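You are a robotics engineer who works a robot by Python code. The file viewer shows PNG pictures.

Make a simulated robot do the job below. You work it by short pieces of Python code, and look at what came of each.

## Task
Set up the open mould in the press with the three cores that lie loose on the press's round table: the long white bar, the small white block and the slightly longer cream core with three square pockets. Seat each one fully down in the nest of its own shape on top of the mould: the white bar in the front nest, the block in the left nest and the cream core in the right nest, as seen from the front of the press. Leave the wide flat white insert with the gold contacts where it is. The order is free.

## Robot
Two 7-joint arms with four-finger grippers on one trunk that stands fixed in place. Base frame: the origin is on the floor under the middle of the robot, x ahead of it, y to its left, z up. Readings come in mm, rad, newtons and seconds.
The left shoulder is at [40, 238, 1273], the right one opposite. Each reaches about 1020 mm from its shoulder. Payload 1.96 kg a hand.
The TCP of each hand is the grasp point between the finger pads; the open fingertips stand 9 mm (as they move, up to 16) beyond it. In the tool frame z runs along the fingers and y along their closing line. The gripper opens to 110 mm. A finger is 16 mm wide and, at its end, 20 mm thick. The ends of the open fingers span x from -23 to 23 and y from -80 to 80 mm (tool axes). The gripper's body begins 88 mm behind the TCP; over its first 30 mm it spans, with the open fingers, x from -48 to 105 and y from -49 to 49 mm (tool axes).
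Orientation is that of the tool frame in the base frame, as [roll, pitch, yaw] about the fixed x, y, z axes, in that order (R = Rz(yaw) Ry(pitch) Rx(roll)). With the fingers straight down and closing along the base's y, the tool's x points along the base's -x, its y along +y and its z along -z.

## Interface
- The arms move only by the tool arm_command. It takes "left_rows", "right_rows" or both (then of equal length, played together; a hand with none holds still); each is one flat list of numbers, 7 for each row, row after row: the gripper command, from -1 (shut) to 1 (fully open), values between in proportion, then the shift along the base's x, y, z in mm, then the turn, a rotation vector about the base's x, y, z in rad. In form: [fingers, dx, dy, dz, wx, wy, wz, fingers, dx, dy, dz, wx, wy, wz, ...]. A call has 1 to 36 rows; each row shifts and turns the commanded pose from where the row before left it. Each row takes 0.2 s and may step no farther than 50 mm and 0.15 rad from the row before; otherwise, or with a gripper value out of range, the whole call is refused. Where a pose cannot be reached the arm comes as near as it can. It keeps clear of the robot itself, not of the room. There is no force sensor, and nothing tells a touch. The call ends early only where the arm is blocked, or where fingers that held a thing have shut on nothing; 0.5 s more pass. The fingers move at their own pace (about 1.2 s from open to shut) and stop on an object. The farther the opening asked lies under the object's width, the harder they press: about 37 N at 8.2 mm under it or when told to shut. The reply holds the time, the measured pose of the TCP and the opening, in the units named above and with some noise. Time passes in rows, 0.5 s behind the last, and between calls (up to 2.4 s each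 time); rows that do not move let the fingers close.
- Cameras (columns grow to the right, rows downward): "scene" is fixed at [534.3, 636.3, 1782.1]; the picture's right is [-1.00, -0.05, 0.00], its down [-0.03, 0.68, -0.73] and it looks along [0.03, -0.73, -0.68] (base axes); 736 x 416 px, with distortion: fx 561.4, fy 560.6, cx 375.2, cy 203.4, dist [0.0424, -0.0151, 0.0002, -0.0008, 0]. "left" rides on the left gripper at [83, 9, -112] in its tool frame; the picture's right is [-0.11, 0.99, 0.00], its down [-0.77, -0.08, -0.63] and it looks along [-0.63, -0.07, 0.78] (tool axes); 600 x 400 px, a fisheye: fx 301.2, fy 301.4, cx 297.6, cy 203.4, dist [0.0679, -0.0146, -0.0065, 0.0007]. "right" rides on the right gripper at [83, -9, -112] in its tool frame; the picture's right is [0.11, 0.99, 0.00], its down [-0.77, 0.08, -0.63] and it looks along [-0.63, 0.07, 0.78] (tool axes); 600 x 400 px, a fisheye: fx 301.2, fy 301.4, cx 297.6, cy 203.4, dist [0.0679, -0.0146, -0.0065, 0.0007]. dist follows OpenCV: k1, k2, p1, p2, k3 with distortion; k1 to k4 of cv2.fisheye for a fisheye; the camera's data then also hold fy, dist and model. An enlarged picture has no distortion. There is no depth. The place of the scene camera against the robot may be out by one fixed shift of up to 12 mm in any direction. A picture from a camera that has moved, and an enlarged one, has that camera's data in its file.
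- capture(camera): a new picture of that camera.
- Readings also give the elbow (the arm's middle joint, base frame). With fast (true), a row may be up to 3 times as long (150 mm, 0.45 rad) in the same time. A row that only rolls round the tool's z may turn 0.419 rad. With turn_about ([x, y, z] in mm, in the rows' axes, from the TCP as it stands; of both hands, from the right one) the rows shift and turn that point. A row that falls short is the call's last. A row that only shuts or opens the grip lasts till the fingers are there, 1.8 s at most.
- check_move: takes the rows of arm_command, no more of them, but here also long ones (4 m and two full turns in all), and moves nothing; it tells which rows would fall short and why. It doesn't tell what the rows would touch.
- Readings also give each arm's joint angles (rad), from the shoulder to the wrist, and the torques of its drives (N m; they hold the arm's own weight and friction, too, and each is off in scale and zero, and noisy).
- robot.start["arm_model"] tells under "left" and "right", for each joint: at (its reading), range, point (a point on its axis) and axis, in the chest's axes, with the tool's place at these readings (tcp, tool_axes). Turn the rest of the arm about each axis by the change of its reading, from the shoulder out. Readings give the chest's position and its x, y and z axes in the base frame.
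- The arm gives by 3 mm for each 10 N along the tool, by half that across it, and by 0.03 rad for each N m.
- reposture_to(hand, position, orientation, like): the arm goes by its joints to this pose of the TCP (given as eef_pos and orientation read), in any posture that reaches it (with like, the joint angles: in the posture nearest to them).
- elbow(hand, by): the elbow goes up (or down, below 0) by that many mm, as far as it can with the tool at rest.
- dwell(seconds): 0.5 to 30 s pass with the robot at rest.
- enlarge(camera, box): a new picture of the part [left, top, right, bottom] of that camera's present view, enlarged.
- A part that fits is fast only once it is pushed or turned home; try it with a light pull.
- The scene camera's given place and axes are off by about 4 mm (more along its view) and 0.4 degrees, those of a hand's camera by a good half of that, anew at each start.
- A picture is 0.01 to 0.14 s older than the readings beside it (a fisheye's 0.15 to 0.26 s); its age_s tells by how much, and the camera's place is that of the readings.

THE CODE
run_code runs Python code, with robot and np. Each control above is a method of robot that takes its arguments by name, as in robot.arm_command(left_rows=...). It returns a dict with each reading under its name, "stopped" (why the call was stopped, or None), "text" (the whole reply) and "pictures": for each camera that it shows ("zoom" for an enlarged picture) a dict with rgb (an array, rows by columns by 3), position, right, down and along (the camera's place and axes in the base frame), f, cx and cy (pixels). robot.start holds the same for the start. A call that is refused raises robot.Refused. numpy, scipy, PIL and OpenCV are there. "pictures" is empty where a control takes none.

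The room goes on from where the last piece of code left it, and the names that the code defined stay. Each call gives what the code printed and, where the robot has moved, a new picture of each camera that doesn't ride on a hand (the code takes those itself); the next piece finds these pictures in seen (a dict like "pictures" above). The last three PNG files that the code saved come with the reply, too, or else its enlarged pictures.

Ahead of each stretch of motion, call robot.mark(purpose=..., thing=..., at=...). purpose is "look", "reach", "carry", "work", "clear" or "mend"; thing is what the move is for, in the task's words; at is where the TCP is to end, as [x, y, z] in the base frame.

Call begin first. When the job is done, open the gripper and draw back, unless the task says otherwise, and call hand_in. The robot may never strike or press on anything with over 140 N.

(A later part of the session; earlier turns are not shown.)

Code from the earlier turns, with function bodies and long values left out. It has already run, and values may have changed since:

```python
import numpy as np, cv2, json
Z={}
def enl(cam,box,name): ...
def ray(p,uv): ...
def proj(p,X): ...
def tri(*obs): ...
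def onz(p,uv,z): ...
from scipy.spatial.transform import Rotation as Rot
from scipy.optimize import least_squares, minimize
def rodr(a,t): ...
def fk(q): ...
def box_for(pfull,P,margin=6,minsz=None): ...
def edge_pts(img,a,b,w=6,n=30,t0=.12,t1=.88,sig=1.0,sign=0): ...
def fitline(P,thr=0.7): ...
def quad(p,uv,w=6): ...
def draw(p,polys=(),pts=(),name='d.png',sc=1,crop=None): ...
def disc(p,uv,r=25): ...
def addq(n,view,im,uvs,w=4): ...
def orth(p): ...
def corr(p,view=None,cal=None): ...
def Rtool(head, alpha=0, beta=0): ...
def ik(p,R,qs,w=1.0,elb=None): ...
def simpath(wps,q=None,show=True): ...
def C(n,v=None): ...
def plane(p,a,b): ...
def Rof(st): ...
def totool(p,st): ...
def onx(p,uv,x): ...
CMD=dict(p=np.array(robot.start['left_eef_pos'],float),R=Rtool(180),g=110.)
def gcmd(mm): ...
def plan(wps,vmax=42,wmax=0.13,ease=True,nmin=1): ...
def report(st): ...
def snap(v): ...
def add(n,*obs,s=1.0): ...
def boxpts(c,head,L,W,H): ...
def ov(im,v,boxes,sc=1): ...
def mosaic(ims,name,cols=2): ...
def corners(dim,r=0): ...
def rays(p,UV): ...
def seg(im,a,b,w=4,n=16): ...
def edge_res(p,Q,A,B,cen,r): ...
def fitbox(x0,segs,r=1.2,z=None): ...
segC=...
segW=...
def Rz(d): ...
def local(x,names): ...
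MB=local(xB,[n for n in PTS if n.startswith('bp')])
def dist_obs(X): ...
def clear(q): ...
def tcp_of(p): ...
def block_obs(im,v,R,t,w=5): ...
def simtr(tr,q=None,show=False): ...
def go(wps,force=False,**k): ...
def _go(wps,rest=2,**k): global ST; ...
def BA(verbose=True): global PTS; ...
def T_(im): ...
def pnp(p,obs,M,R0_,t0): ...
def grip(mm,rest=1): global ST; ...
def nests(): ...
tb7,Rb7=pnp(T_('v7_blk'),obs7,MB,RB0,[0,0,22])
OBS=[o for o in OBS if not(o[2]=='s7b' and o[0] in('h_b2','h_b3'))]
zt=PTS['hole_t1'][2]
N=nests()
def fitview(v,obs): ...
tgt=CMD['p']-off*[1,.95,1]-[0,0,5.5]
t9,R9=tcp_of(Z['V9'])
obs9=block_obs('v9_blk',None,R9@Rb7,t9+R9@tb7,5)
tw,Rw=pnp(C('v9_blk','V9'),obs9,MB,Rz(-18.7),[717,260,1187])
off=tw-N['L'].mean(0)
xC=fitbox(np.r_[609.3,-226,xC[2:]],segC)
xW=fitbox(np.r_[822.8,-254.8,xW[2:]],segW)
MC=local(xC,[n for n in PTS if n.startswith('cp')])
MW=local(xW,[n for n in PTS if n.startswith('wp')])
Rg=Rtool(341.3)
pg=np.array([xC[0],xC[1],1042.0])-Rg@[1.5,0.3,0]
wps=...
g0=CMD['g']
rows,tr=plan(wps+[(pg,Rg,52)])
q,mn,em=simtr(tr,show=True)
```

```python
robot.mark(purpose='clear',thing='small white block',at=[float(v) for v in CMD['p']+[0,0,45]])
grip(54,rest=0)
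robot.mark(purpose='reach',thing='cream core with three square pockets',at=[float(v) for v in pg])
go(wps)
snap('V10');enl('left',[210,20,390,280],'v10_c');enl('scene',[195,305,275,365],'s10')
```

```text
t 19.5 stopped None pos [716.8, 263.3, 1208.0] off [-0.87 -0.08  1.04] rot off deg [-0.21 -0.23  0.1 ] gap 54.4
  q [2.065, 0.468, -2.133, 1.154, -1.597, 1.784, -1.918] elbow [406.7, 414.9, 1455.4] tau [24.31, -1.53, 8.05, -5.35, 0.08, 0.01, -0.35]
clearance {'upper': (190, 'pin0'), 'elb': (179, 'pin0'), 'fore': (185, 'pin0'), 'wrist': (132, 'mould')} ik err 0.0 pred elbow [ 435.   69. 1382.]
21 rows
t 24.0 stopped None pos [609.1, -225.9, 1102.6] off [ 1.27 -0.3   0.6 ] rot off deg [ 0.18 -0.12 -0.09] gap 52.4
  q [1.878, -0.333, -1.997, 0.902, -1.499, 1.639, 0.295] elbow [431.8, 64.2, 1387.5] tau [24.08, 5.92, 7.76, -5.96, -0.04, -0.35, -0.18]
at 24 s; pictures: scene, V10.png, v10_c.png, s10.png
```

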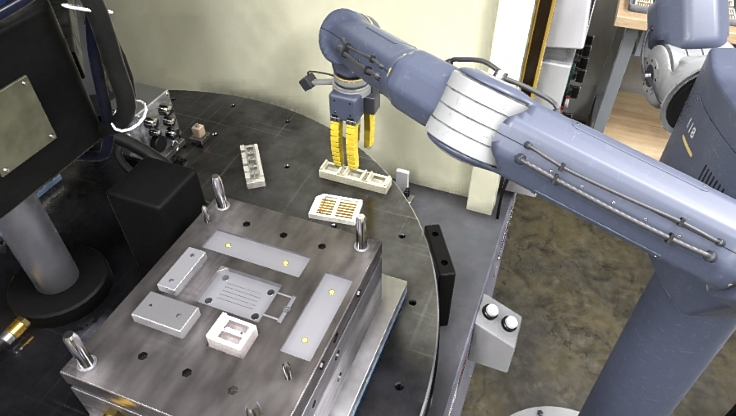

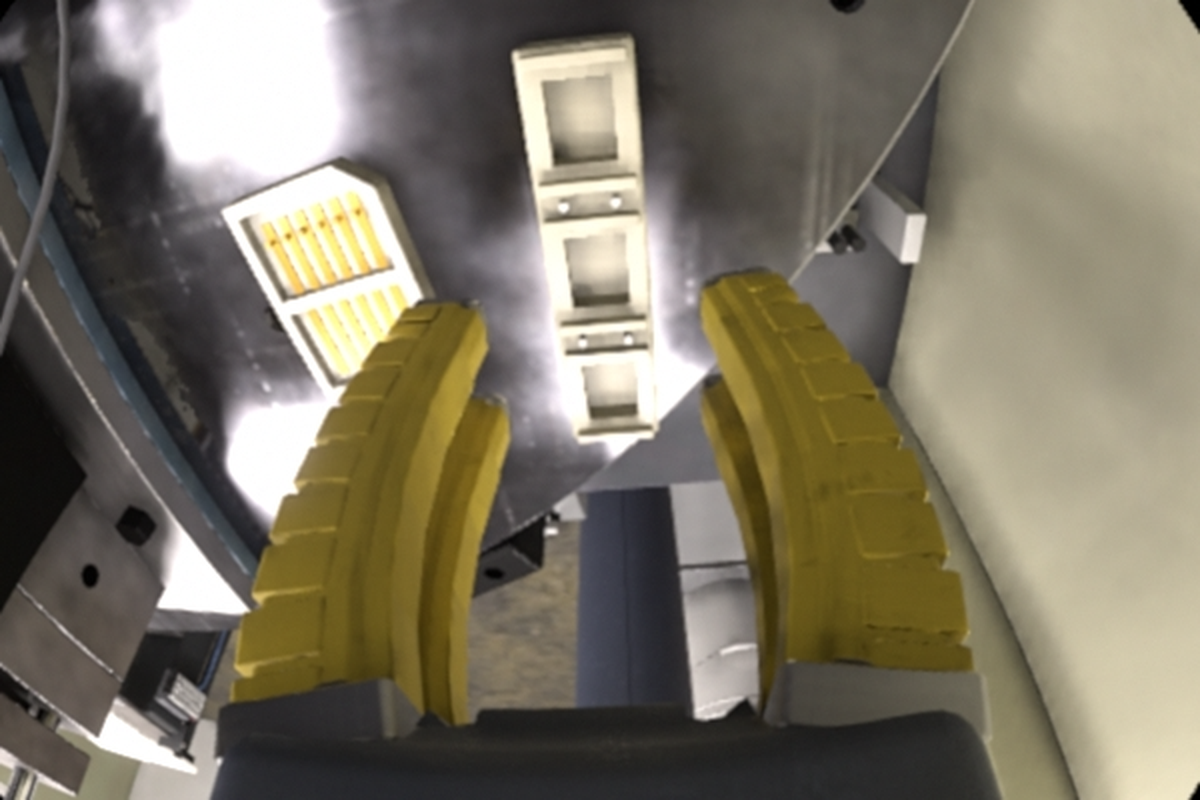

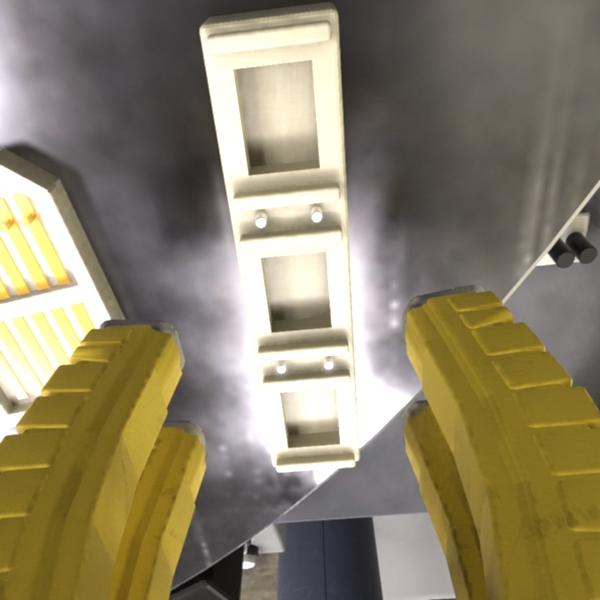

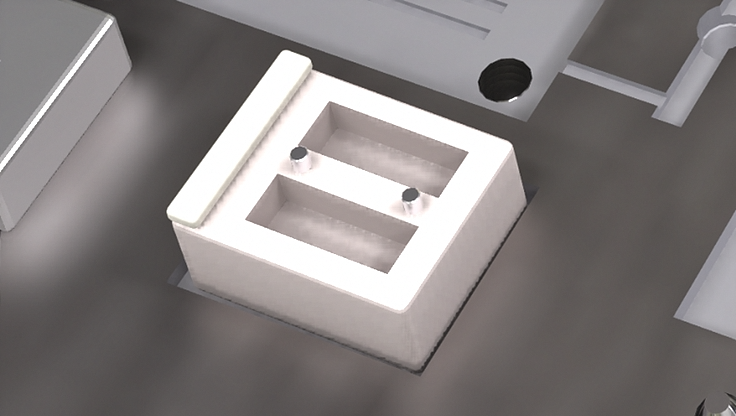

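```python
q1,_=quad(Z['v10_c'],[(312,60),(234,69),(249,175),(319,168)],3);q2,_=quad(Z['v10_c'],[(325,252),(261,258),(272,333),(331,327)],3);q3,_=quad(Z['v10_c'],[(336,389),(281,393),(288,447),(340,444)],3)
obs10=[('cpk0',q1[0]),('cpk1',q1[1]),('cpk2',q2[0]),('cpk3',q2[1]),('cpk4',q3[0]),('cpk5',q3[1]),('cpin0',(317,217)),('cpin1',(261,222)),('cpin2',(329,365.5)),('cpin3',(281,369.5))]
tw,Rw=pnp(C('v10_c','V10'),obs10,MC,Rz(xC[2]),[*xC[:2],zt]);print(xC,zt,tcp_of(Z['V10'])[0]-CMD['p'])
for n,uv in obs10:add(n,('V10','v10_c',uv),s=.6)
for k,q in enumerate((q1,q2,q3)):print([Rw.T@(onz(C('v10_c','V10'),uv,tw[2]+19.1)-tw) for uv in q])
if np.linalg.norm(tw-[*xC[:2],zt])<3:
    pg=np.r_[(tw[:2]+xC[:2])/2,1042.0]-Rg@[1.5,0.3,0]-[0.8,0,0]
    go([(pg,Rg,52,24)])
    snap('V11');enl('left',[200,0,400,300],'v11_c');enl('scene',[315,140,395,200],'s11')
```

```text
pnp t [ 611.13 -226.93 1022.44] rot [-0.81 -2.   -0.15] rms 0.96
[ 609.16 -226.36  -18.68  145.48   33.77   18.88] 1020.3933759404862 [ 1.5  -0.5   1.37]
[array([61.79, -9.45, 16.77]), array([61.69, 10.  , 16.81]), array([36.41,  9.82, 17.76]), array([36.41, -9.5 , 17.72])]
[array([12.7 , -9.54, 18.61]), array([12.71,  9.92, 18.66]), array([-12.43,   9.64,  19.6 ]), array([-12.44,  -9.5 ,  19.56])]
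[array([-36.29,  -9.61,  20.46]), array([-36.22,   9.84,  20.5 ]), array([-61.2 ,   9.42,  21.44]), array([-61.22,  -9.54,  21.4 ])]
clearance {'upper': (163, 'pin0'), 'elb': (149, 'pin0'), 'fore': (156, 'pin0'), 'wrist': (284, 'mould')} ik err 0.0 pred elbow [ 442.   67. 1347.]
6 rows
t 25.2 stopped None pos [609.7, -226.9, 1042.9] off [ 1.68 -1.02  0.9 ] rot off deg [ 0.18 -0.12 -0.09] gap 52.4
  q [1.789, -0.335, -2.025, 0.92, -1.531, 1.553, 0.354] elbow [441.9, 64.5, 1347.3] tau [24.35, 5.37, 7.55, -5.46, -0.12, -0.28, -0.21]
at 25 s; pictures: scene, V11.png, v11_c.png, s11.png
```

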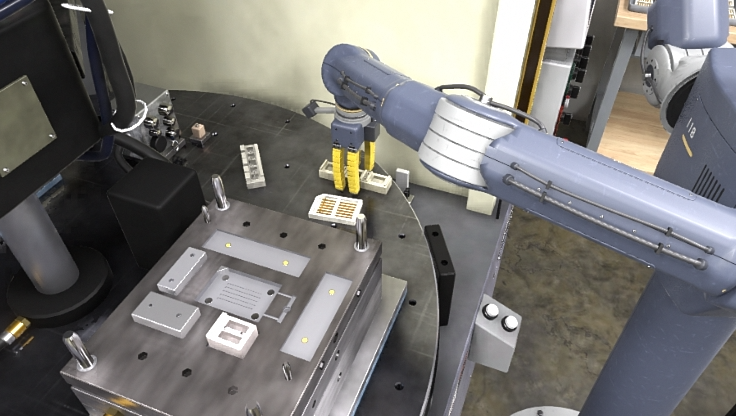

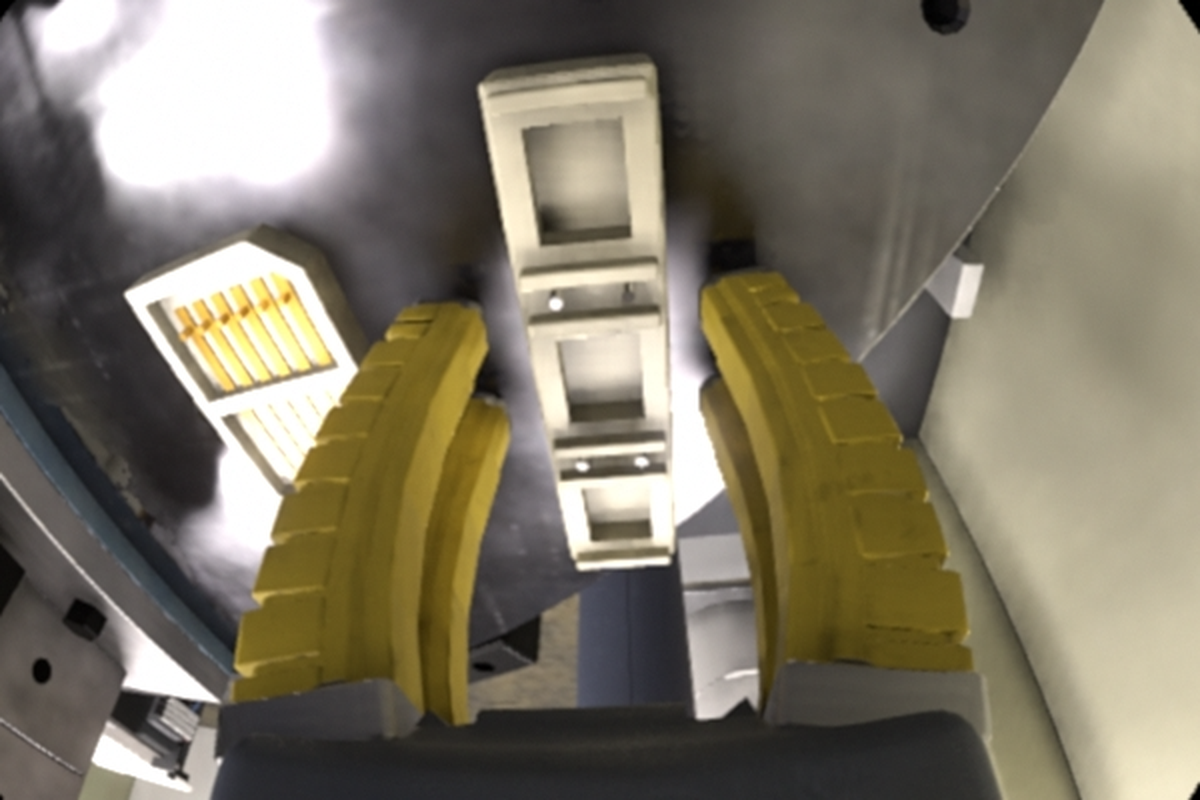

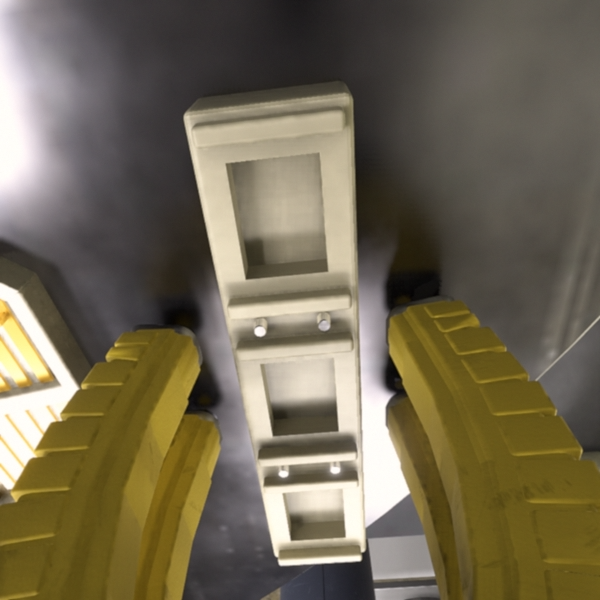

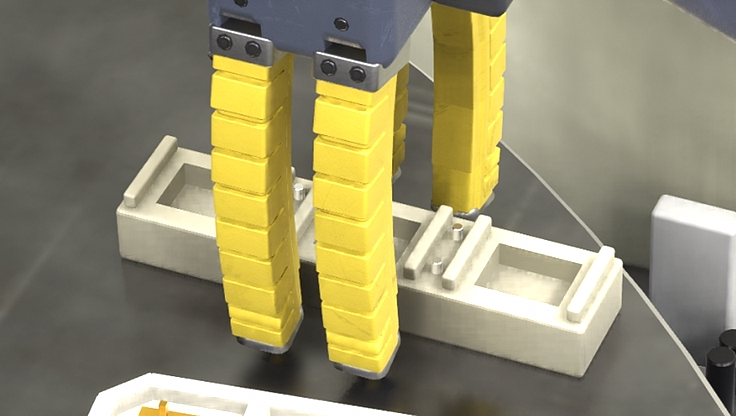

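```python
OBS=[o for o in OBS if not(o[1]=='V10' and o[0] in('cpk2','cpk3','cpk4','cpk5'))]
for k,c in enumerate((49.8,0,-49.8)):
    for i,(a,b) in enumerate([(1,-1),(1,1),(-1,1),(-1,-1)]):MC[f'p{k}{i}']=np.array([c+a*12.35,b*9.68,19.1])
def cream_obs(im,p,R,t,w=4):
    o=[]
    for k in range(3):
        q,c=quad(Z[im],proj(p,[R@MC[f'p{k}{i}']+t for i in range(4)]),w);o+=[(f'p{k}{i}',q[i]) for i in (range(4) if k==0 else (2,3))]
    return o
RC0=Rtool(0).T
o=[('p00',(319,152)),('p01',(226,163)),('p02',(246,279)),('p03',(328,271)),('p12',(272,437)),('p13',(338,432)),('p22',(291,541)),('p23',(346,537))]
tc,Rc=pnp(T_('v11_c'),o,MC,RC0,[0,0,22]);o=cream_obs('v11_c',T_('v11_c'),Rc,tc,3);tc,Rc=pnp(T_('v11_c'),o,MC,RC0,[0,0,22])
if abs(tc[1])<2.5 and 20<tc[2]<24:
    grip(25,rest=1);snap('V12');enl('left',[200,0,400,300],'v12_c')
    o=cream_obs('v12_c',T_('v12_c'),Rc,tc,7);tc,Rc=pnp(T_('v12_c'),o,MC,RC0,[0,0,22])
```

```text
pnp t [ 1.54  1.21 20.76] rot [-0.08  1.26  0.03] rms 0.79
pnp t [ 1.45  1.2  21.2 ] rot [-0.35  1.22  0.02] rms 0.7
t 26.7 stopped None pos [608.2, -227.4, 1044.2] off [ 0.18 -1.52  2.2 ] rot off deg [ 0.18 -0.12 -0.09] gap 31.4
  q [1.791, -0.335, -2.025, 0.92, -1.531, 1.553, 0.354] elbow [441.1, 64.5, 1348.3] tau [22.71, 4.42, 6.25, -5.33, -0.06, -0.23, -0.21]
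pnp t [ 1.42  0.03 21.7 ] rot [-0.29  1.19  0.02] rms 0.66
at 27 s; pictures: scene, V12.png, v12_c.png
```

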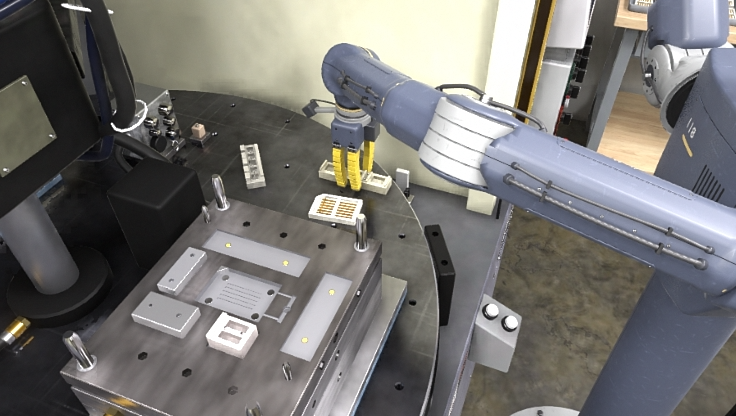

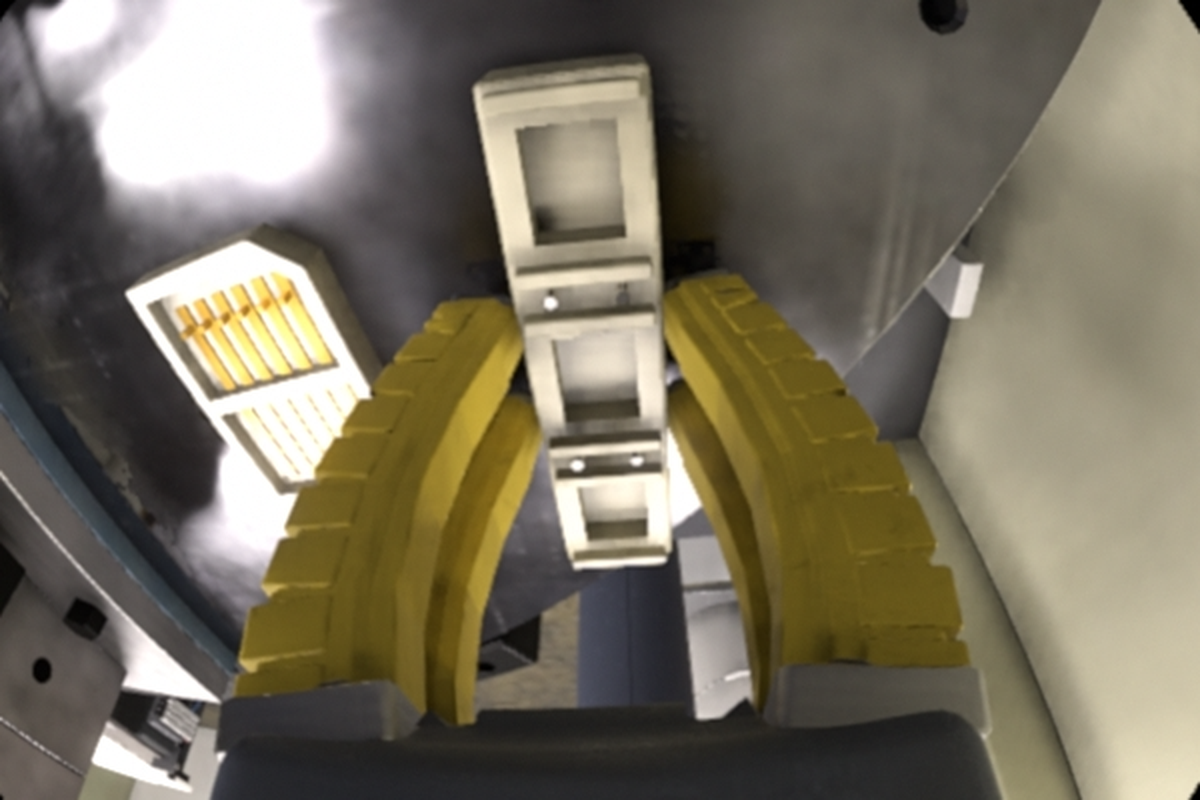

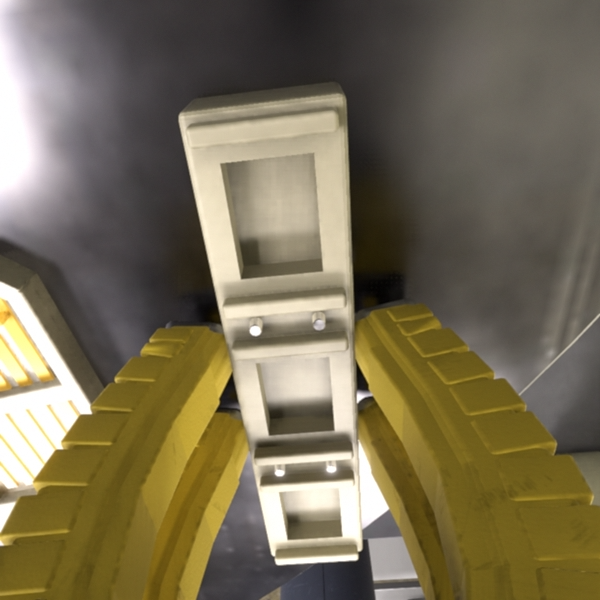

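```python
def setMC(hl,sp):
    for k,c in enumerate((sp,0,-sp)):
        for i,(a,b) in enumerate([(1,-1),(1,1),(-1,1),(-1,-1)]):MC[f'p{k}{i}']=np.array([c+a*hl,b*9.75,19.1])
for hl in (12.35,12.6,12.8,13.0):
    setMC(hl,49.8);print(hl);pnp(C('v12_c'),o,MC,Rz(-18.7),[*xC[:2],zt])
setMC(12.85,49.8);tc,Rc=pnp(T_('v12_c'),o,MC,RC0,[0,0,22]);o12=o
Rp=Rtool(341.3);pl=N['R'].mean(0)-Rp@tc;print(pl)
robot.mark(purpose='carry',thing='cream core with three square pockets',at=[float(v) for v in pl-[0,0,4]])
go([(CMD['p']+[1,3,80],CMD['R'],25),([640,-110,1250],Rp,25),([668,-15,1288],Rp,25),([697,70,1285],Rp,25),(pl+[0,0,50],Rp,25,35),(pl+[0,0,16],Rp,25,24)])
snap('V13');enl('left',[200,0,400,300],'v13_c');enl('scene',[190,195,325,290],'s13')
```

```text
12.35
pnp t [ 610.15 -225.92 1020.54] rot [-0.29 -0.97 -0.01] rms 0.76
12.6
pnp t [ 609.77 -225.71 1019.82] rot [-0.18 -0.83  0.  ] rms 0.34
12.8
pnp t [ 609.4 -225.5 1019.1] rot [-0.04 -0.6   0.02] rms 0.18
13.0
pnp t [ 608.98 -225.28 1018.31] rot [ 0.12 -0.33  0.04] rms 0.4
pnp t [ 0.25 -0.13 23.63] rot [-0.23  0.49 -0.02] rms 0.21
[ 716.71  122.21 1213.42]
clearance {'upper': (173, 'pin0'), 'elb': (160, 'pin0'), 'fore': (166, 'pin0'), 'wrist': (132, 'pin1')} ik err 0.0 pred elbow [ 431.  316. 1467.]
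17 rows
t 30.3 stopped None pos [716.8, 123.1, 1231.1] off [0.09 0.89 1.68] rot off deg [ 0.18 -0.12 -0.09] gap 31.1
  q [2.075, 0.234, -2.115, 1.065, -1.508, 1.796, -0.22] elbow [429.4, 313.5, 1468.7] tau [26.92, 1.82, 8.89, -7.07, -0.02, -0.18, -0.16]
at 30 s; pictures: scene, V13.png, v13_c.png, s13.png
```

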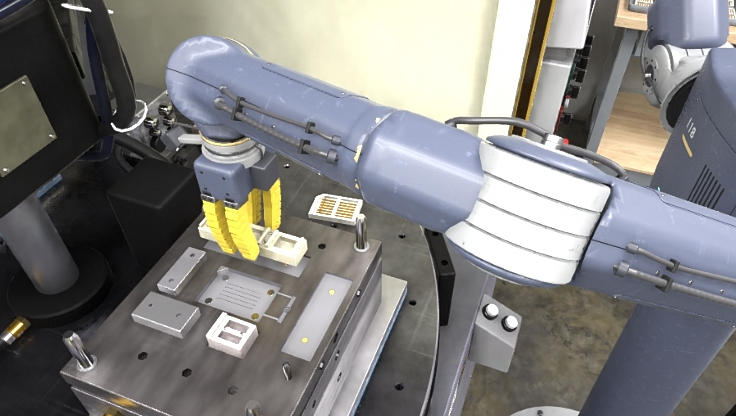

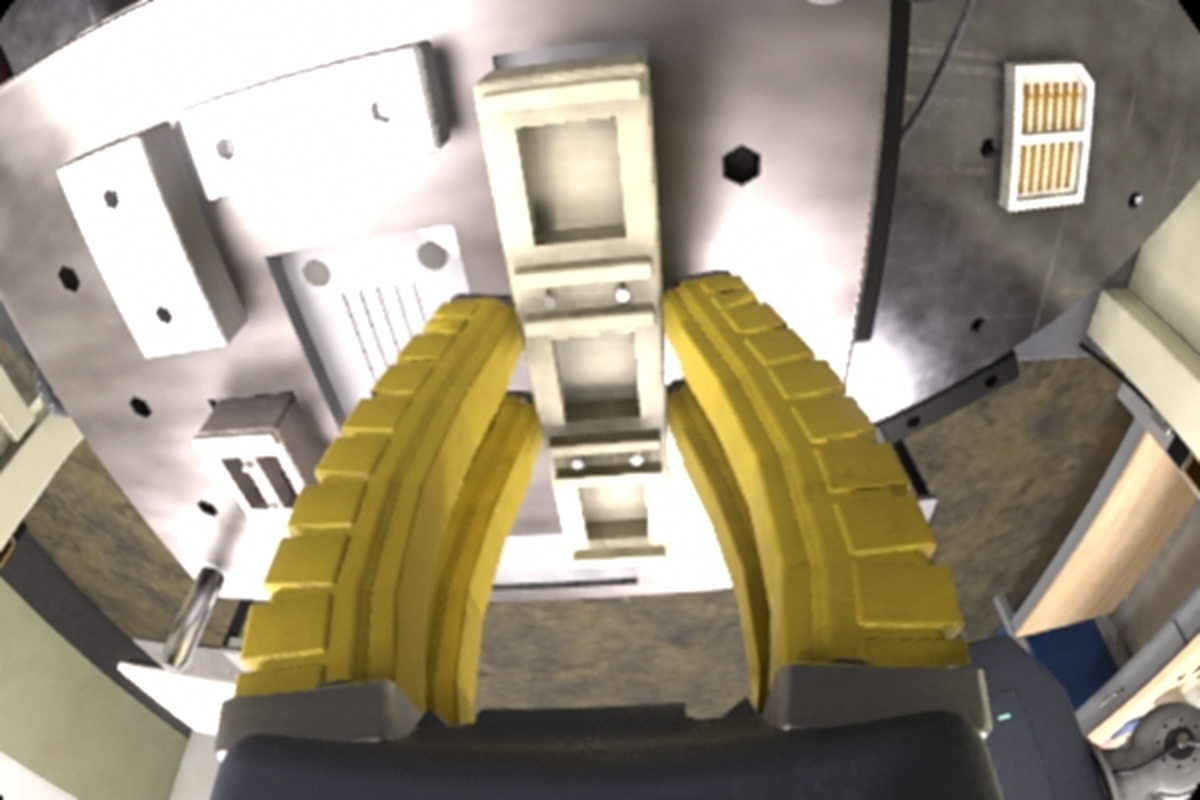

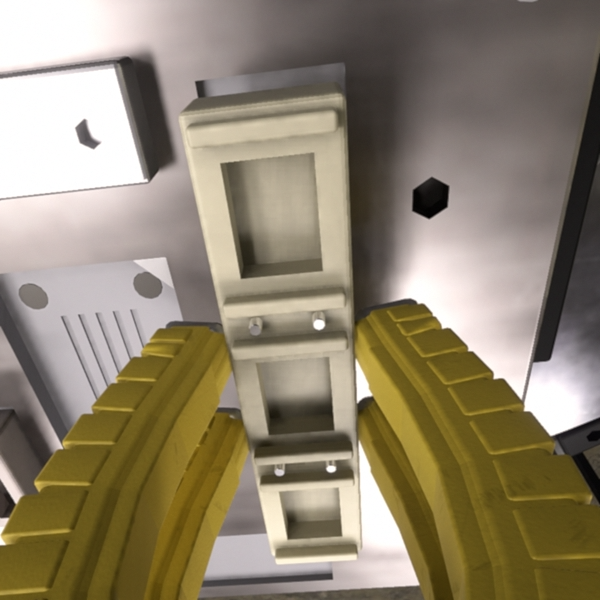

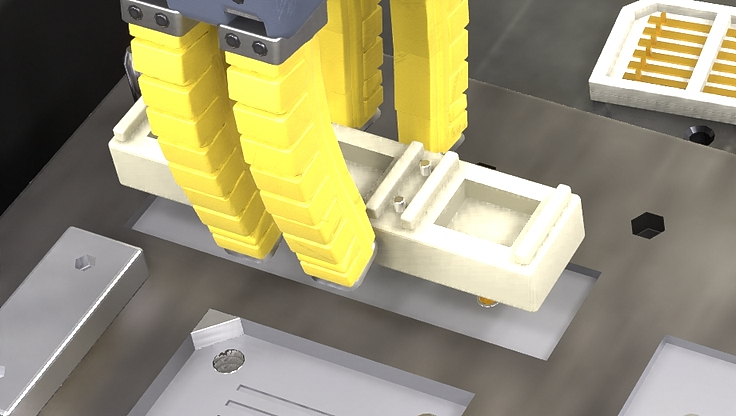

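```python
for n,uv in [('R0',(345,63)),('R3',(194.5,81)),('ej0',(147.5,284.5)),('ej3',(33.5,296)),('R7',(166,257)),('F1',(332,580)),('R6',(430.5,198))]:add(n,('V13','v13_c',uv),s=.7)
add('R6',('S','nR',(301.5,39.5)))
def pnp2(items,R0_,t0,dim=None,segs=(),r=1.2):
    # items: (camera, model point, uv); segs: (camera, edge points)
    E=[(i,(i+1)%4) for i in range(4)]+[(4+i,4+(i+1)%4) for i in range(4)]+[(i,i+4) for i in range(4)]
    def pose(x):return Rot.from_rotvec(x[3:]).as_matrix()@R0_,x[:3]
    def f(x,asg):
        R,t=pose(x);out=[(proj(p,R@m+t)[0]-uv)*np.linalg.norm(t-p['position'])/p['f'] for p,m,uv in items]
        if asg:
            k=corners(dim,r)@R.T+t;out+=[.5*edge_res(p,Q,k[e[0]],k[e[1]],k.mean(0),r) for (p,Q),e in zip(segs,asg)]
        return np.concatenate(out)
    s=least_squares(f,np.r_[t0,0,0,0],args=(None,),loss='soft_l1',f_scale=.3)
    if len(segs):
        R,t=pose(s.x);k=corners(dim,r)@R.T+t;asg=[min(E,key=lambda e:np.abs(edge_res(p,Q,k[e[0]],k[e[1]],k.mean(0),r)).mean()) for p,Q in segs]
        print(' points only',s.x[:3],np.degrees(s.x[3:]),asg,[edge_res(p,Q,k[e[0]],k[e[1]],k.mean(0),r).mean().round(2) for (p,Q),e in zip(segs,asg)])
        s=least_squares(f,s.x,args=(asg,),loss='soft_l1',f_scale=.3)
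    print('pose',s.x[:3],'rot',np.degrees(s.x[3:]),'rms mm',np.sqrt((s.fun**2).mean()).round(2));R,t=pose(s.x);return t,R
BA(False);zt=PTS['hole_t1'][2];N=nests()
o13=cream_obs('v13_c',T_('v13_c'),Rc,tc,4);ph=C('v13_c','V13');ps=C('s13')
items=[(ph,MC[n],uv) for n,uv in o13]+[(ps,MC['p20'],(465.5,177.5)),(ps,MC['p21'],(433,224)),(ps,MC['cpin2'],(424,163)),(ps,MC['cpin3'],(399,199))]
segs=[(ps,seg('s13',(390,273),(520,309))),(ps,seg('s13',(542,303),(580,246))),(ps,seg('s13',(126,187),(180,203))),(ps,seg('s13',(465,162),(545,185))),(ps,seg('s13',(110,152),(118,178))),(ph,seg('v13_c',(183,150),(222,315))),(ph,seg('v13_c',(349,120),(354,300))),(ph,seg('v13_c',(205,97),(330,83)))]
tw,Rw=pnp2(items,Rz(-18.7),[717,122,1206],xC[3:],segs);off=tw-N['R'].mean(0);print('offset',off,'heading nest',np.degrees(np.arctan2(*(N['R'][0]+N['R'][3]-N['R'][1]-N['R'][2])[1::-1])))
K=corners(xC[3:])@Rw.T+tw;K2=K[:4].copy();K2[:,2]=N['R'][0,2]
mosaic([ov('v13_c','V13',[(K[:4],N['R'],K2)]),ov('s13','S',[(K[:4],N['R'],K2)])],'m1.png')
```

```text
S [ 2.91  6.03 13.14] [-0.27  0.15 -0.1 ] H [-1.28 -1.93 -4.96] [ 0.07  0.15 -0.19] sdH [0.61 1.46 1.87] [0.08 0.09 0.08]
rms 0.4771996276573797 [('L0', 'v7_blk', array([-2.6, -0.1]))]
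V0 [ 0.13  0.07 -0.4 ] [0.01 0.05 0.02]
V1 [-0.3  -1.15  0.15] [-0.19  0.06  0.04]
V10 [-0.15 -0.13  0.75] [-0.   -0.01  0.01]
V13 [ 0.31  0.27 -1.1 ] [ 0.    0.02 -0.03]
V4 [0.35 0.6  0.25] [-0.07  0.05 -0.05]
V5 [-0.42  0.09 -0.34] [-0.    0.02 -0.03]
V7 [-0.15 -0.78  0.59] [ 0.01 -0.07  0.01]
R0 [ 781.66   80.72 1189.33] [0.58 0.47 2.36]
L0 [ 733.34  233.94 1189.35] [0.56 0.47 2.36]
hole_t1 [ 513.24  -77.15 1020.31] [0.49 0.6  2.37]
cpin0 [ 630.26 -241.54 1042.92] [0.62 0.67 2.38]
wpin0 [ 811.36 -221.92 1039.62] [0.87 0.88 2.44]
 points only [ 717.78  122.7  1207.81] [-0.13 -0.23  0.19] [(0, 1), (1, 2), (0, 1), (6, 7), (0, 4), (4, 5), (6, 7), (3, 0)] [np.float64(0.04), np.float64(0.2), np.float64(0.19), np.float64(-0.08), np.float64(-0.29), np.float64(-0.02), np.float64(0.01), np.float64(-0.14)]
pose [ 717.58  122.71 1207.6 ] rot [-0.29  0.    0.16] rms mm 0.12
offset [ 0.68  0.16 18.25] heading nest -18.602837124760324
at 30 s; pictures: m1.png
```

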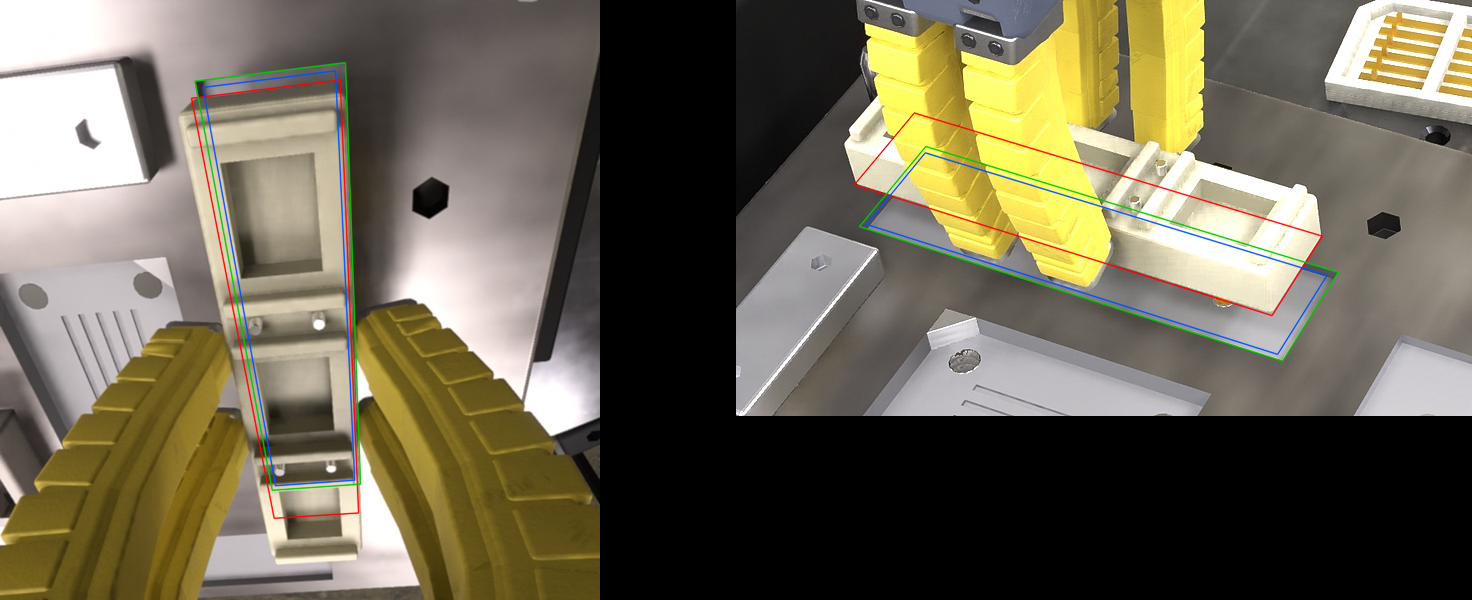

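```python
tgt=CMD['p']-off-[0,0,5.6]
robot.mark(purpose='carry',thing='cream core with three square pockets',at=[float(v) for v in tgt])
go([(CMD['p']-off+[0,0,3],CMD['R'],25,8),(tgt,CMD['R'],25,4)],ease=False)
snap('V14');enl('left',[200,0,400,300],'v14_c');enl('scene',[190,195,325,290],'s14')
```

```text
clearance {'upper': (321, 'mould'), 'elb': (268, 'pin0'), 'fore': (213, 'pin1'), 'wrist': (116, 'mould')} ik err 0.0 pred elbow [ 435.  321. 1457.]
7 rows
t 31.8 stopped None pos [716.9, 122.1, 1210.1] off [0.87 0.05 4.53] rot off deg [ 0.16 -0.17 -0.09] gap 32.1
  q [2.051, 0.248, -2.107, 1.103, -1.517, 1.751, -0.173] elbow [434.1, 319.5, 1458.6] tau [23.85, 1.2, 7.07, -5.24, -0.04, -0.36, -0.11]
at 32 s; pictures: scene, V14.png, v14_c.png, s14.png
```

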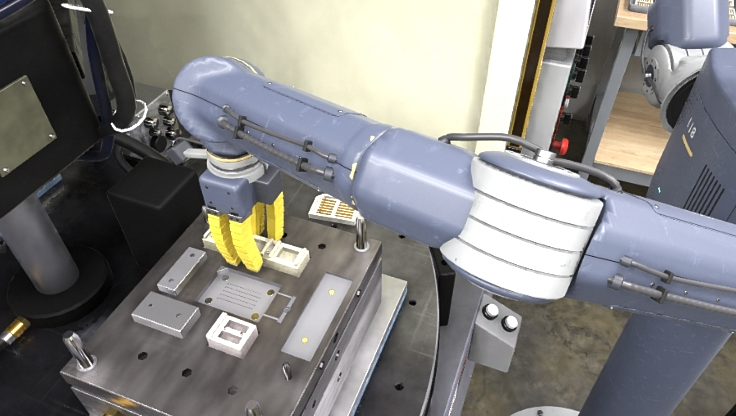

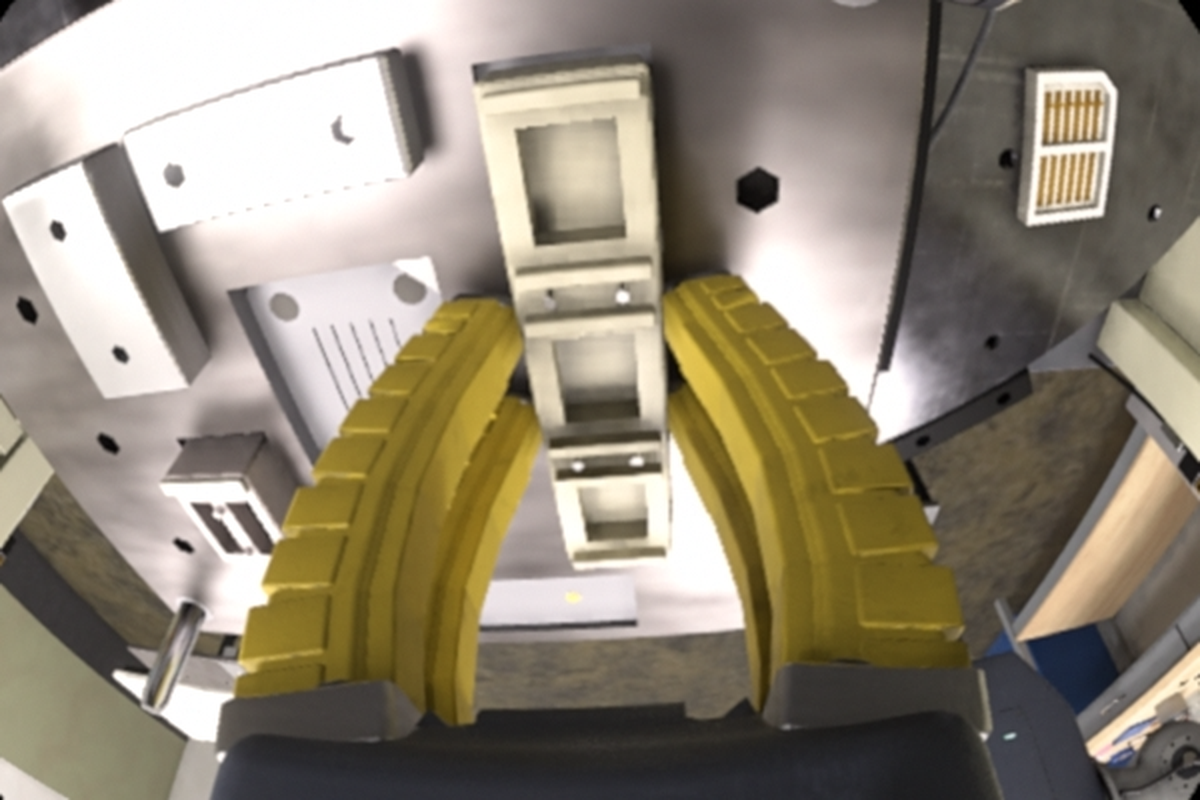

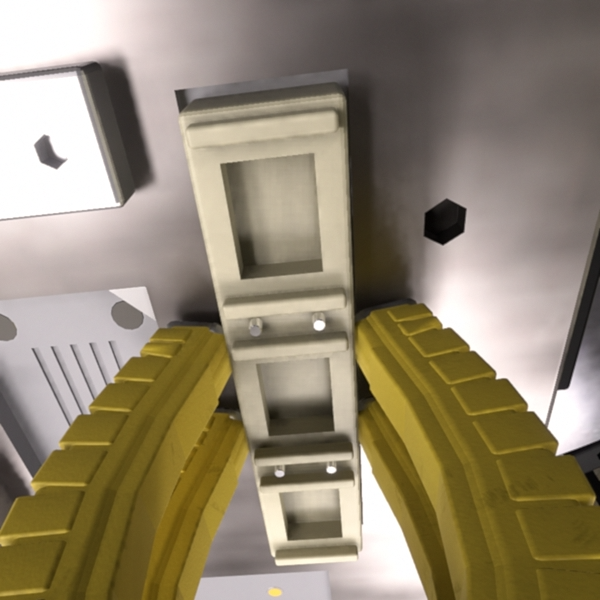

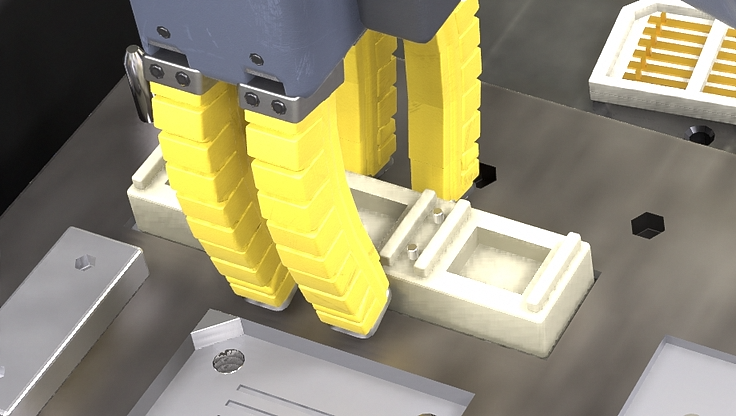

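```python
fitview('V14',[('v14_c','R0',(348,68)),('v14_c','R3',(174,91)),('v14_c','ej0',(126.5,315.5)),('v14_c','R7',(146,287)),('v14_c','R6',(445,221.5)),('v14_c','Fdisc_r',(275,592))])
o14=cream_obs('v14_c',T_('v14_c'),Rc,tc,4);ph=C('v14_c','V14');ps=C('s14')
tw,Rw=pnp2([(ph,MC[n],uv) for n,uv in o14]+[(ps,MC['p20'],(476.5,224.5)),(ps,MC['p21'],(445,271)),(ps,MC['cpin2'],(437,210.5)),(ps,MC['cpin3'],(412,247))],Rz(-18.6),[717,122,1186]);print('offset',tw-N['R'].mean(0))
xW=fitbox(xW,segW);MW=local(xW,[n for n in PTS if n.startswith('wp')])
uW=Rz(xW[2])[:,0];CW=np.array([*xW[:2],zt])
def bargrasp(al,s,de=0,be=0,low=5):
    R=Rtool(xW[2]+de,al,be);a=np.radians(al)
    cp=CW-s*uW;p=cp-R@[-15,0,7];p[2]=zt+low+21.5*np.sin(a)+14*np.cos(a)
    return p,R
SH=np.array([40,238.3,1273.])
for de,be in [(0,0),(4,0),(4,4),(8,4)]:
    for al in (35,40,45,50,55,60):
        print(de,be,al,[int(np.linalg.norm(bargrasp(al,s,de,be)[0]-bargrasp(al,s,de,be)[1][:,2]*227.8-SH)) for s in (0,10,20,30,40,50)])
def curve3d(pa,uva,pb,uvb):
    uvb=np.array(uvb,float);t=np.linspace(0,len(uvb)-1,150);B=np.stack([np.interp(t,np.arange(len(uvb)),uvb[:,i]) for i in (0,1)],1)
    for a in uva:
        r=[tri((pa,a),(pb,b)) for b in B];e=[np.linalg.norm(x[1][0]) for x in r];i=int(np.argmin(e));print('  ',r[i][0].round(),round(e[i],1))
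print('hose');curve3d(C('l_b','V0'),[(300,100),(278,190),(240,260),(205,340),(205,440)],C('V1','V1'),[(135,322),(115,324),(85,326),(55,333),(25,348),(5,372)])
print('cable');curve3d(C('l_b','V0'),[(260,62),(215,72),(192,110),(192,200)],C('V1','V1'),[(165,262),(137,249),(110,248),(80,255),(55,258),(25,252),(0,244)])
print('cable2');curve3d(C('l_b','V0'),[(320,71),(290,64),(260,62)],C('V13','V13'),[(451,68),(465,45),(477,20),(486,0)])
```

```text
view V14 [ 0.85 -0.38  0.62] [0.   0.02 0.02] [-0.1  1.   0.1 -0.8  1.  -0.8 -0.3 -0.1 -0.2  0.3  0.4  0.2]
pose [ 716.84  122.   1185.88] rot [-0.27 -0.31  0.07] rms mm 0.26
offset [-0.07 -0.55 -3.47]
[ 823.08 -254.22  -71.7   124.74   35.88   15.66] rms 0.14 [(1, 2), (6, 7), (7, 4), (4, 5), (2, 3), (1, 2), (1, 5), (4, 5)]
0 0 35 [835, 828, 821, 814, 807, 800]
0 0 40 [823, 816, 809, 803, 796, 789]
0 0 45 [813, 806, 800, 793, 786, 780]
0 0 50 [804, 798, 791, 784, 778, 771]
0 0 55 [797, 790, 784, 777, 771, 765]
0 0 60 [791, 784, 778, 772, 765, 759]
4 0 35 [829, 822, 815, 808, 801, 794]
4 0 40 [817, 810, 803, 796, 789, 782]
4 0 45 [806, 799, 792, 785, 778, 772]
4 0 50 [796, 789, 782, 776, 769, 763]
4 0 55 [788, 781, 774, 768, 761, 755]
4 0 60 [781, 775, 768, 762, 755, 749]
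4 4 35 [819, 811, 804, 797, 790, 783]
4 4 40 [806, 799, 792, 785, 778, 771]
4 4 45 [795, 788, 781, 774, 767, 761]
4 4 50 [785, 778, 772, 765, 758, 751]
4 4 55 [777, 770, 763, 757, 750, 744]
4 4 60 [770, 764, 757, 750, 744, 738]
8 4 35 [814, 807, 800, 793, 786, 779]
8 4 40 [801, 794, 787, 780, 773, 766]
8 4 45 [789, 782, 775, 768, 761, 754]
8 4 50 [779, 772, 765, 758, 751, 744]
8 4 55 [770, 763, 756, 749, 743, 736]
8 4 60 [762, 756, 749, 742, 736, 729]
hose
   [ 795.  -41. 1076.] 32.8
   [ 840.  -49. 1088.] 0.0
   [ 899.  -90. 1106.] 0.3
   [ 952. -125. 1143.] 0.0
   [1028. -136. 1187.] 0.1
cable
   [ 775.  -61. 1020.] 7.5
   [ 742.  -81. 1054.] 0.1
   [ 795. -116. 1038.] 0.1
   [ 915. -150. 1026.] 0.0
cable2
   [ 702.    3. 1110.] 8.5
   [ 699.  -10. 1101.] 0.1
   [ 709.  -36. 1084.] 0.0
at 32 s; pictures: none, as the robot has not moved
```

```python
def ik_best(p,R,qs):
    out=[]
    for ez in range(1200,1330,10):
        q=qs
        for _ in range(12):q,e=ik(p,R,q,elb=ez)
        for _ in range(3):q,e=ik(p,R,q)
        if e<.5:c=clear(q);out.append((fk(q)[2][3].round(),q.round(2),{k:(v['pin0'],v['pin1'],v['mould']) for k,v in c.items()}))
    return out
qs_=np.array([1.5,-0.25,-1.8,0.45,-1.1,1.0,-1.1])
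for al,s,de,be in [(45,46,0,0),(50,36,0,0),(55,26,0,0),(45,38,3,1),(50,28,3,1),(45,30,4,3)]:
    p_,R_=bargrasp(al,s,de,be);o=ik_best(p_,R_,qs_);print(al,s,de,be,'tcp',p_.round(),'wrist',(p_-228*R_[:,2]).round())
    for x in o[2::3]:print('   ',*x)
```

```text
45 46 0 0 tcp [ 810. -216. 1050.] wrist [ 760.  -63. 1212.]
    [ 461.  110. 1220.] [ 1.42 -0.22 -1.23  0.42 -1.75  1.15 -1.11] {'upper': (104, 324, 90), 'elb': (25, 211, 24), 'fore': (25, 84, 24), 'wrist': (243, 91, 84)}
    [ 464.  111. 1250.] [ 1.54 -0.22 -1.83  0.42 -1.03  0.99 -1.15] {'upper': (101, 321, 102), 'elb': (22, 207, 55), 'fore': (24, 84, 54), 'wrist': (243, 91, 84)}
    [ 458.   91. 1279.] [ 1.65 -0.3  -2.57  0.42 -0.1   0.92 -1.36] {'upper': (112, 324, 125), 'elb': (55, 213, 94), 'fore': (56, 87, 80), 'wrist': (243, 91, 84)}
    [ 458.   91. 1279.] [ 1.65 -0.3  -2.57  0.42 -0.1   0.92 -1.36] {'upper': (112, 324, 125), 'elb': (55, 213, 94), 'fore': (56, 87, 80), 'wrist': (243, 91, 84)}
50 36 0 0 tcp [ 813. -224. 1051.] wrist [ 758.  -58. 1197.]
    [ 465.  121. 1220.] [ 1.44 -0.19 -1.43  0.46 -1.42  1.   -1.12] {'upper': (101, 323, 90), 'elb': (14, 210, 19), 'fore': (15, 81, 19), 'wrist': (238, 87, 78)}
    [ 466.  118. 1250.] [ 1.55 -0.21 -1.96  0.46 -0.76  0.87 -1.22] {'upper': (99, 321, 102), 'elb': (17, 207, 51), 'fore': (19, 81, 47), 'wrist': (238, 87, 78)}
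    [ 460.   96. 1277.] [ 1.65 -0.29 -2.57  0.46  0.05  0.85 -1.45] {'upper': (109, 323, 122), 'elb': (47, 211, 86), 'fore': (48, 84, 70), 'wrist': (238, 87, 78)}
    [ 460.   96. 1277.] [ 1.65 -0.29 -2.57  0.46  0.05  0.85 -1.45] {'upper': (109, 323, 122), 'elb': (47, 211, 86), 'fore': (48, 84, 70), 'wrist': (238, 87, 78)}
55 26 0 0 tcp [ 816. -232. 1051.] wrist [ 757.  -55. 1182.]
    [ 466.  126. 1220.] [ 1.45 -0.18 -1.59  0.47 -1.11  0.87 -1.2 ] {'upper': (101, 323, 90), 'elb': (10, 210, 17), 'fore': (11, 78, 16), 'wrist': (235, 84, 75)}
    [ 466.  117. 1250.] [ 1.56 -0.21 -2.11  0.47 -0.41  0.78 -1.36] {'upper': (99, 321, 102), 'elb': (18, 208, 50), 'fore': (20, 79, 43), 'wrist': (235, 84, 75)}
    [ 461.   99. 1269.] [ 1.63 -0.28 -2.57  0.47  0.21  0.8  -1.56] {'upper': (106, 322, 116), 'elb': (40, 210, 75), 'fore': (41, 81, 60), 'wrist': (235, 84, 75)}
    [ 461.   99. 1269.] [ 1.63 -0.28 -2.57  0.47  0.21  0.8  -1.56] {'upper': (106, 322, 116), 'elb': (40, 210, 75), 'fore': (41, 81, 60), 'wrist': (235, 84, 75)}
45 38 3 1 tcp [ 813. -223. 1050.] wrist [ 751.  -75. 1212.]
    [ 463.  115. 1220.] [ 1.43 -0.21 -1.32  0.48 -1.73  1.06 -0.96] {'upper': (102, 323, 90), 'elb': (25, 211, 26), 'fore': (26, 97, 26), 'wrist': (244, 105, 98)}
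    [ 466.  116. 1250.] [ 1.53 -0.21 -1.79  0.48 -1.15  0.91 -0.98] {'upper': (100, 321, 102), 'elb': (23, 208, 54), 'fore': (25, 97, 54), 'wrist': (244, 105, 98)}
    [ 462.  101. 1280.] [ 1.64 -0.26 -2.32  0.48 -0.44  0.81 -1.14] {'upper': (108, 323, 123), 'elb': (47, 212, 89), 'fore': (48, 99, 82), 'wrist': (244, 105, 98)}
    [ 457.   89. 1290.] [ 1.68 -0.3  -2.57  0.48 -0.1   0.81 -1.25] {'upper': (117, 326, 134), 'elb': (64, 217, 103), 'fore': (65, 101, 90), 'wrist': (244, 105, 98)}
50 28 3 1 tcp [ 816. -232. 1051.] wrist [ 749.  -70. 1197.]
    [ 466.  126. 1220.] [ 1.44 -0.18 -1.47  0.52 -1.46  0.91 -0.96] {'upper': (101, 323, 90), 'elb': (16, 211, 20), 'fore': (17, 94, 20), 'wrist': (240, 101, 92)}
    [ 468.  123. 1250.] [ 1.54 -0.19 -1.89  0.52 -0.91  0.78 -1.04] {'upper': (99, 321, 102), 'elb': (18, 208, 50), 'fore': (20, 94, 48), 'wrist': (240, 101, 92)}
    [ 463.  104. 1280.] [ 1.64 -0.26 -2.38  0.52 -0.2   0.72 -1.26] {'upper': (107, 323, 123), 'elb': (43, 211, 84), 'fore': (44, 97, 74), 'wrist': (240, 101, 92)}
    [ 459.   94. 1288.] [ 1.67 -0.29 -2.57  0.52  0.07  0.72 -1.36] {'upper': (114, 325, 131), 'elb': (56, 215, 95), 'fore': (57, 98, 81), 'wrist': (240, 101, 92)}
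45 30 4 3 tcp [ 815. -231. 1050.] wrist [ 743.  -87. 1211.]
    [ 462.  113. 1220.] [ 1.43 -0.21 -1.35  0.51 -1.76  1.01 -0.86] {'upper': (103, 324, 90), 'elb': (30, 212, 30), 'fore': (32, 109, 30), 'wrist': (248, 118, 111)}
    [ 465.  114. 1250.] [ 1.53 -0.21 -1.77  0.51 -1.24  0.86 -0.87] {'upper': (100, 321, 102), 'elb': (29, 209, 55), 'fore': (31, 109, 55), 'wrist': (248, 118, 111)}
    [ 462.  100. 1280.] [ 1.64 -0.26 -2.24  0.51 -0.59  0.75 -1.01] {'upper': (109, 323, 123), 'elb': (50, 213, 89), 'fore': (51, 111, 85), 'wrist': (248, 118, 111)}
    [ 455.   84. 1295.] [ 1.69 -0.32 -2.57  0.51 -0.12  0.73 -1.17] {'upper': (121, 328, 139), 'elb': (73, 220, 110), 'fore': (74, 114, 100), 'wrist': (248, 118, 111)}
at 32 s; pictures: none, as the robot has not moved
```

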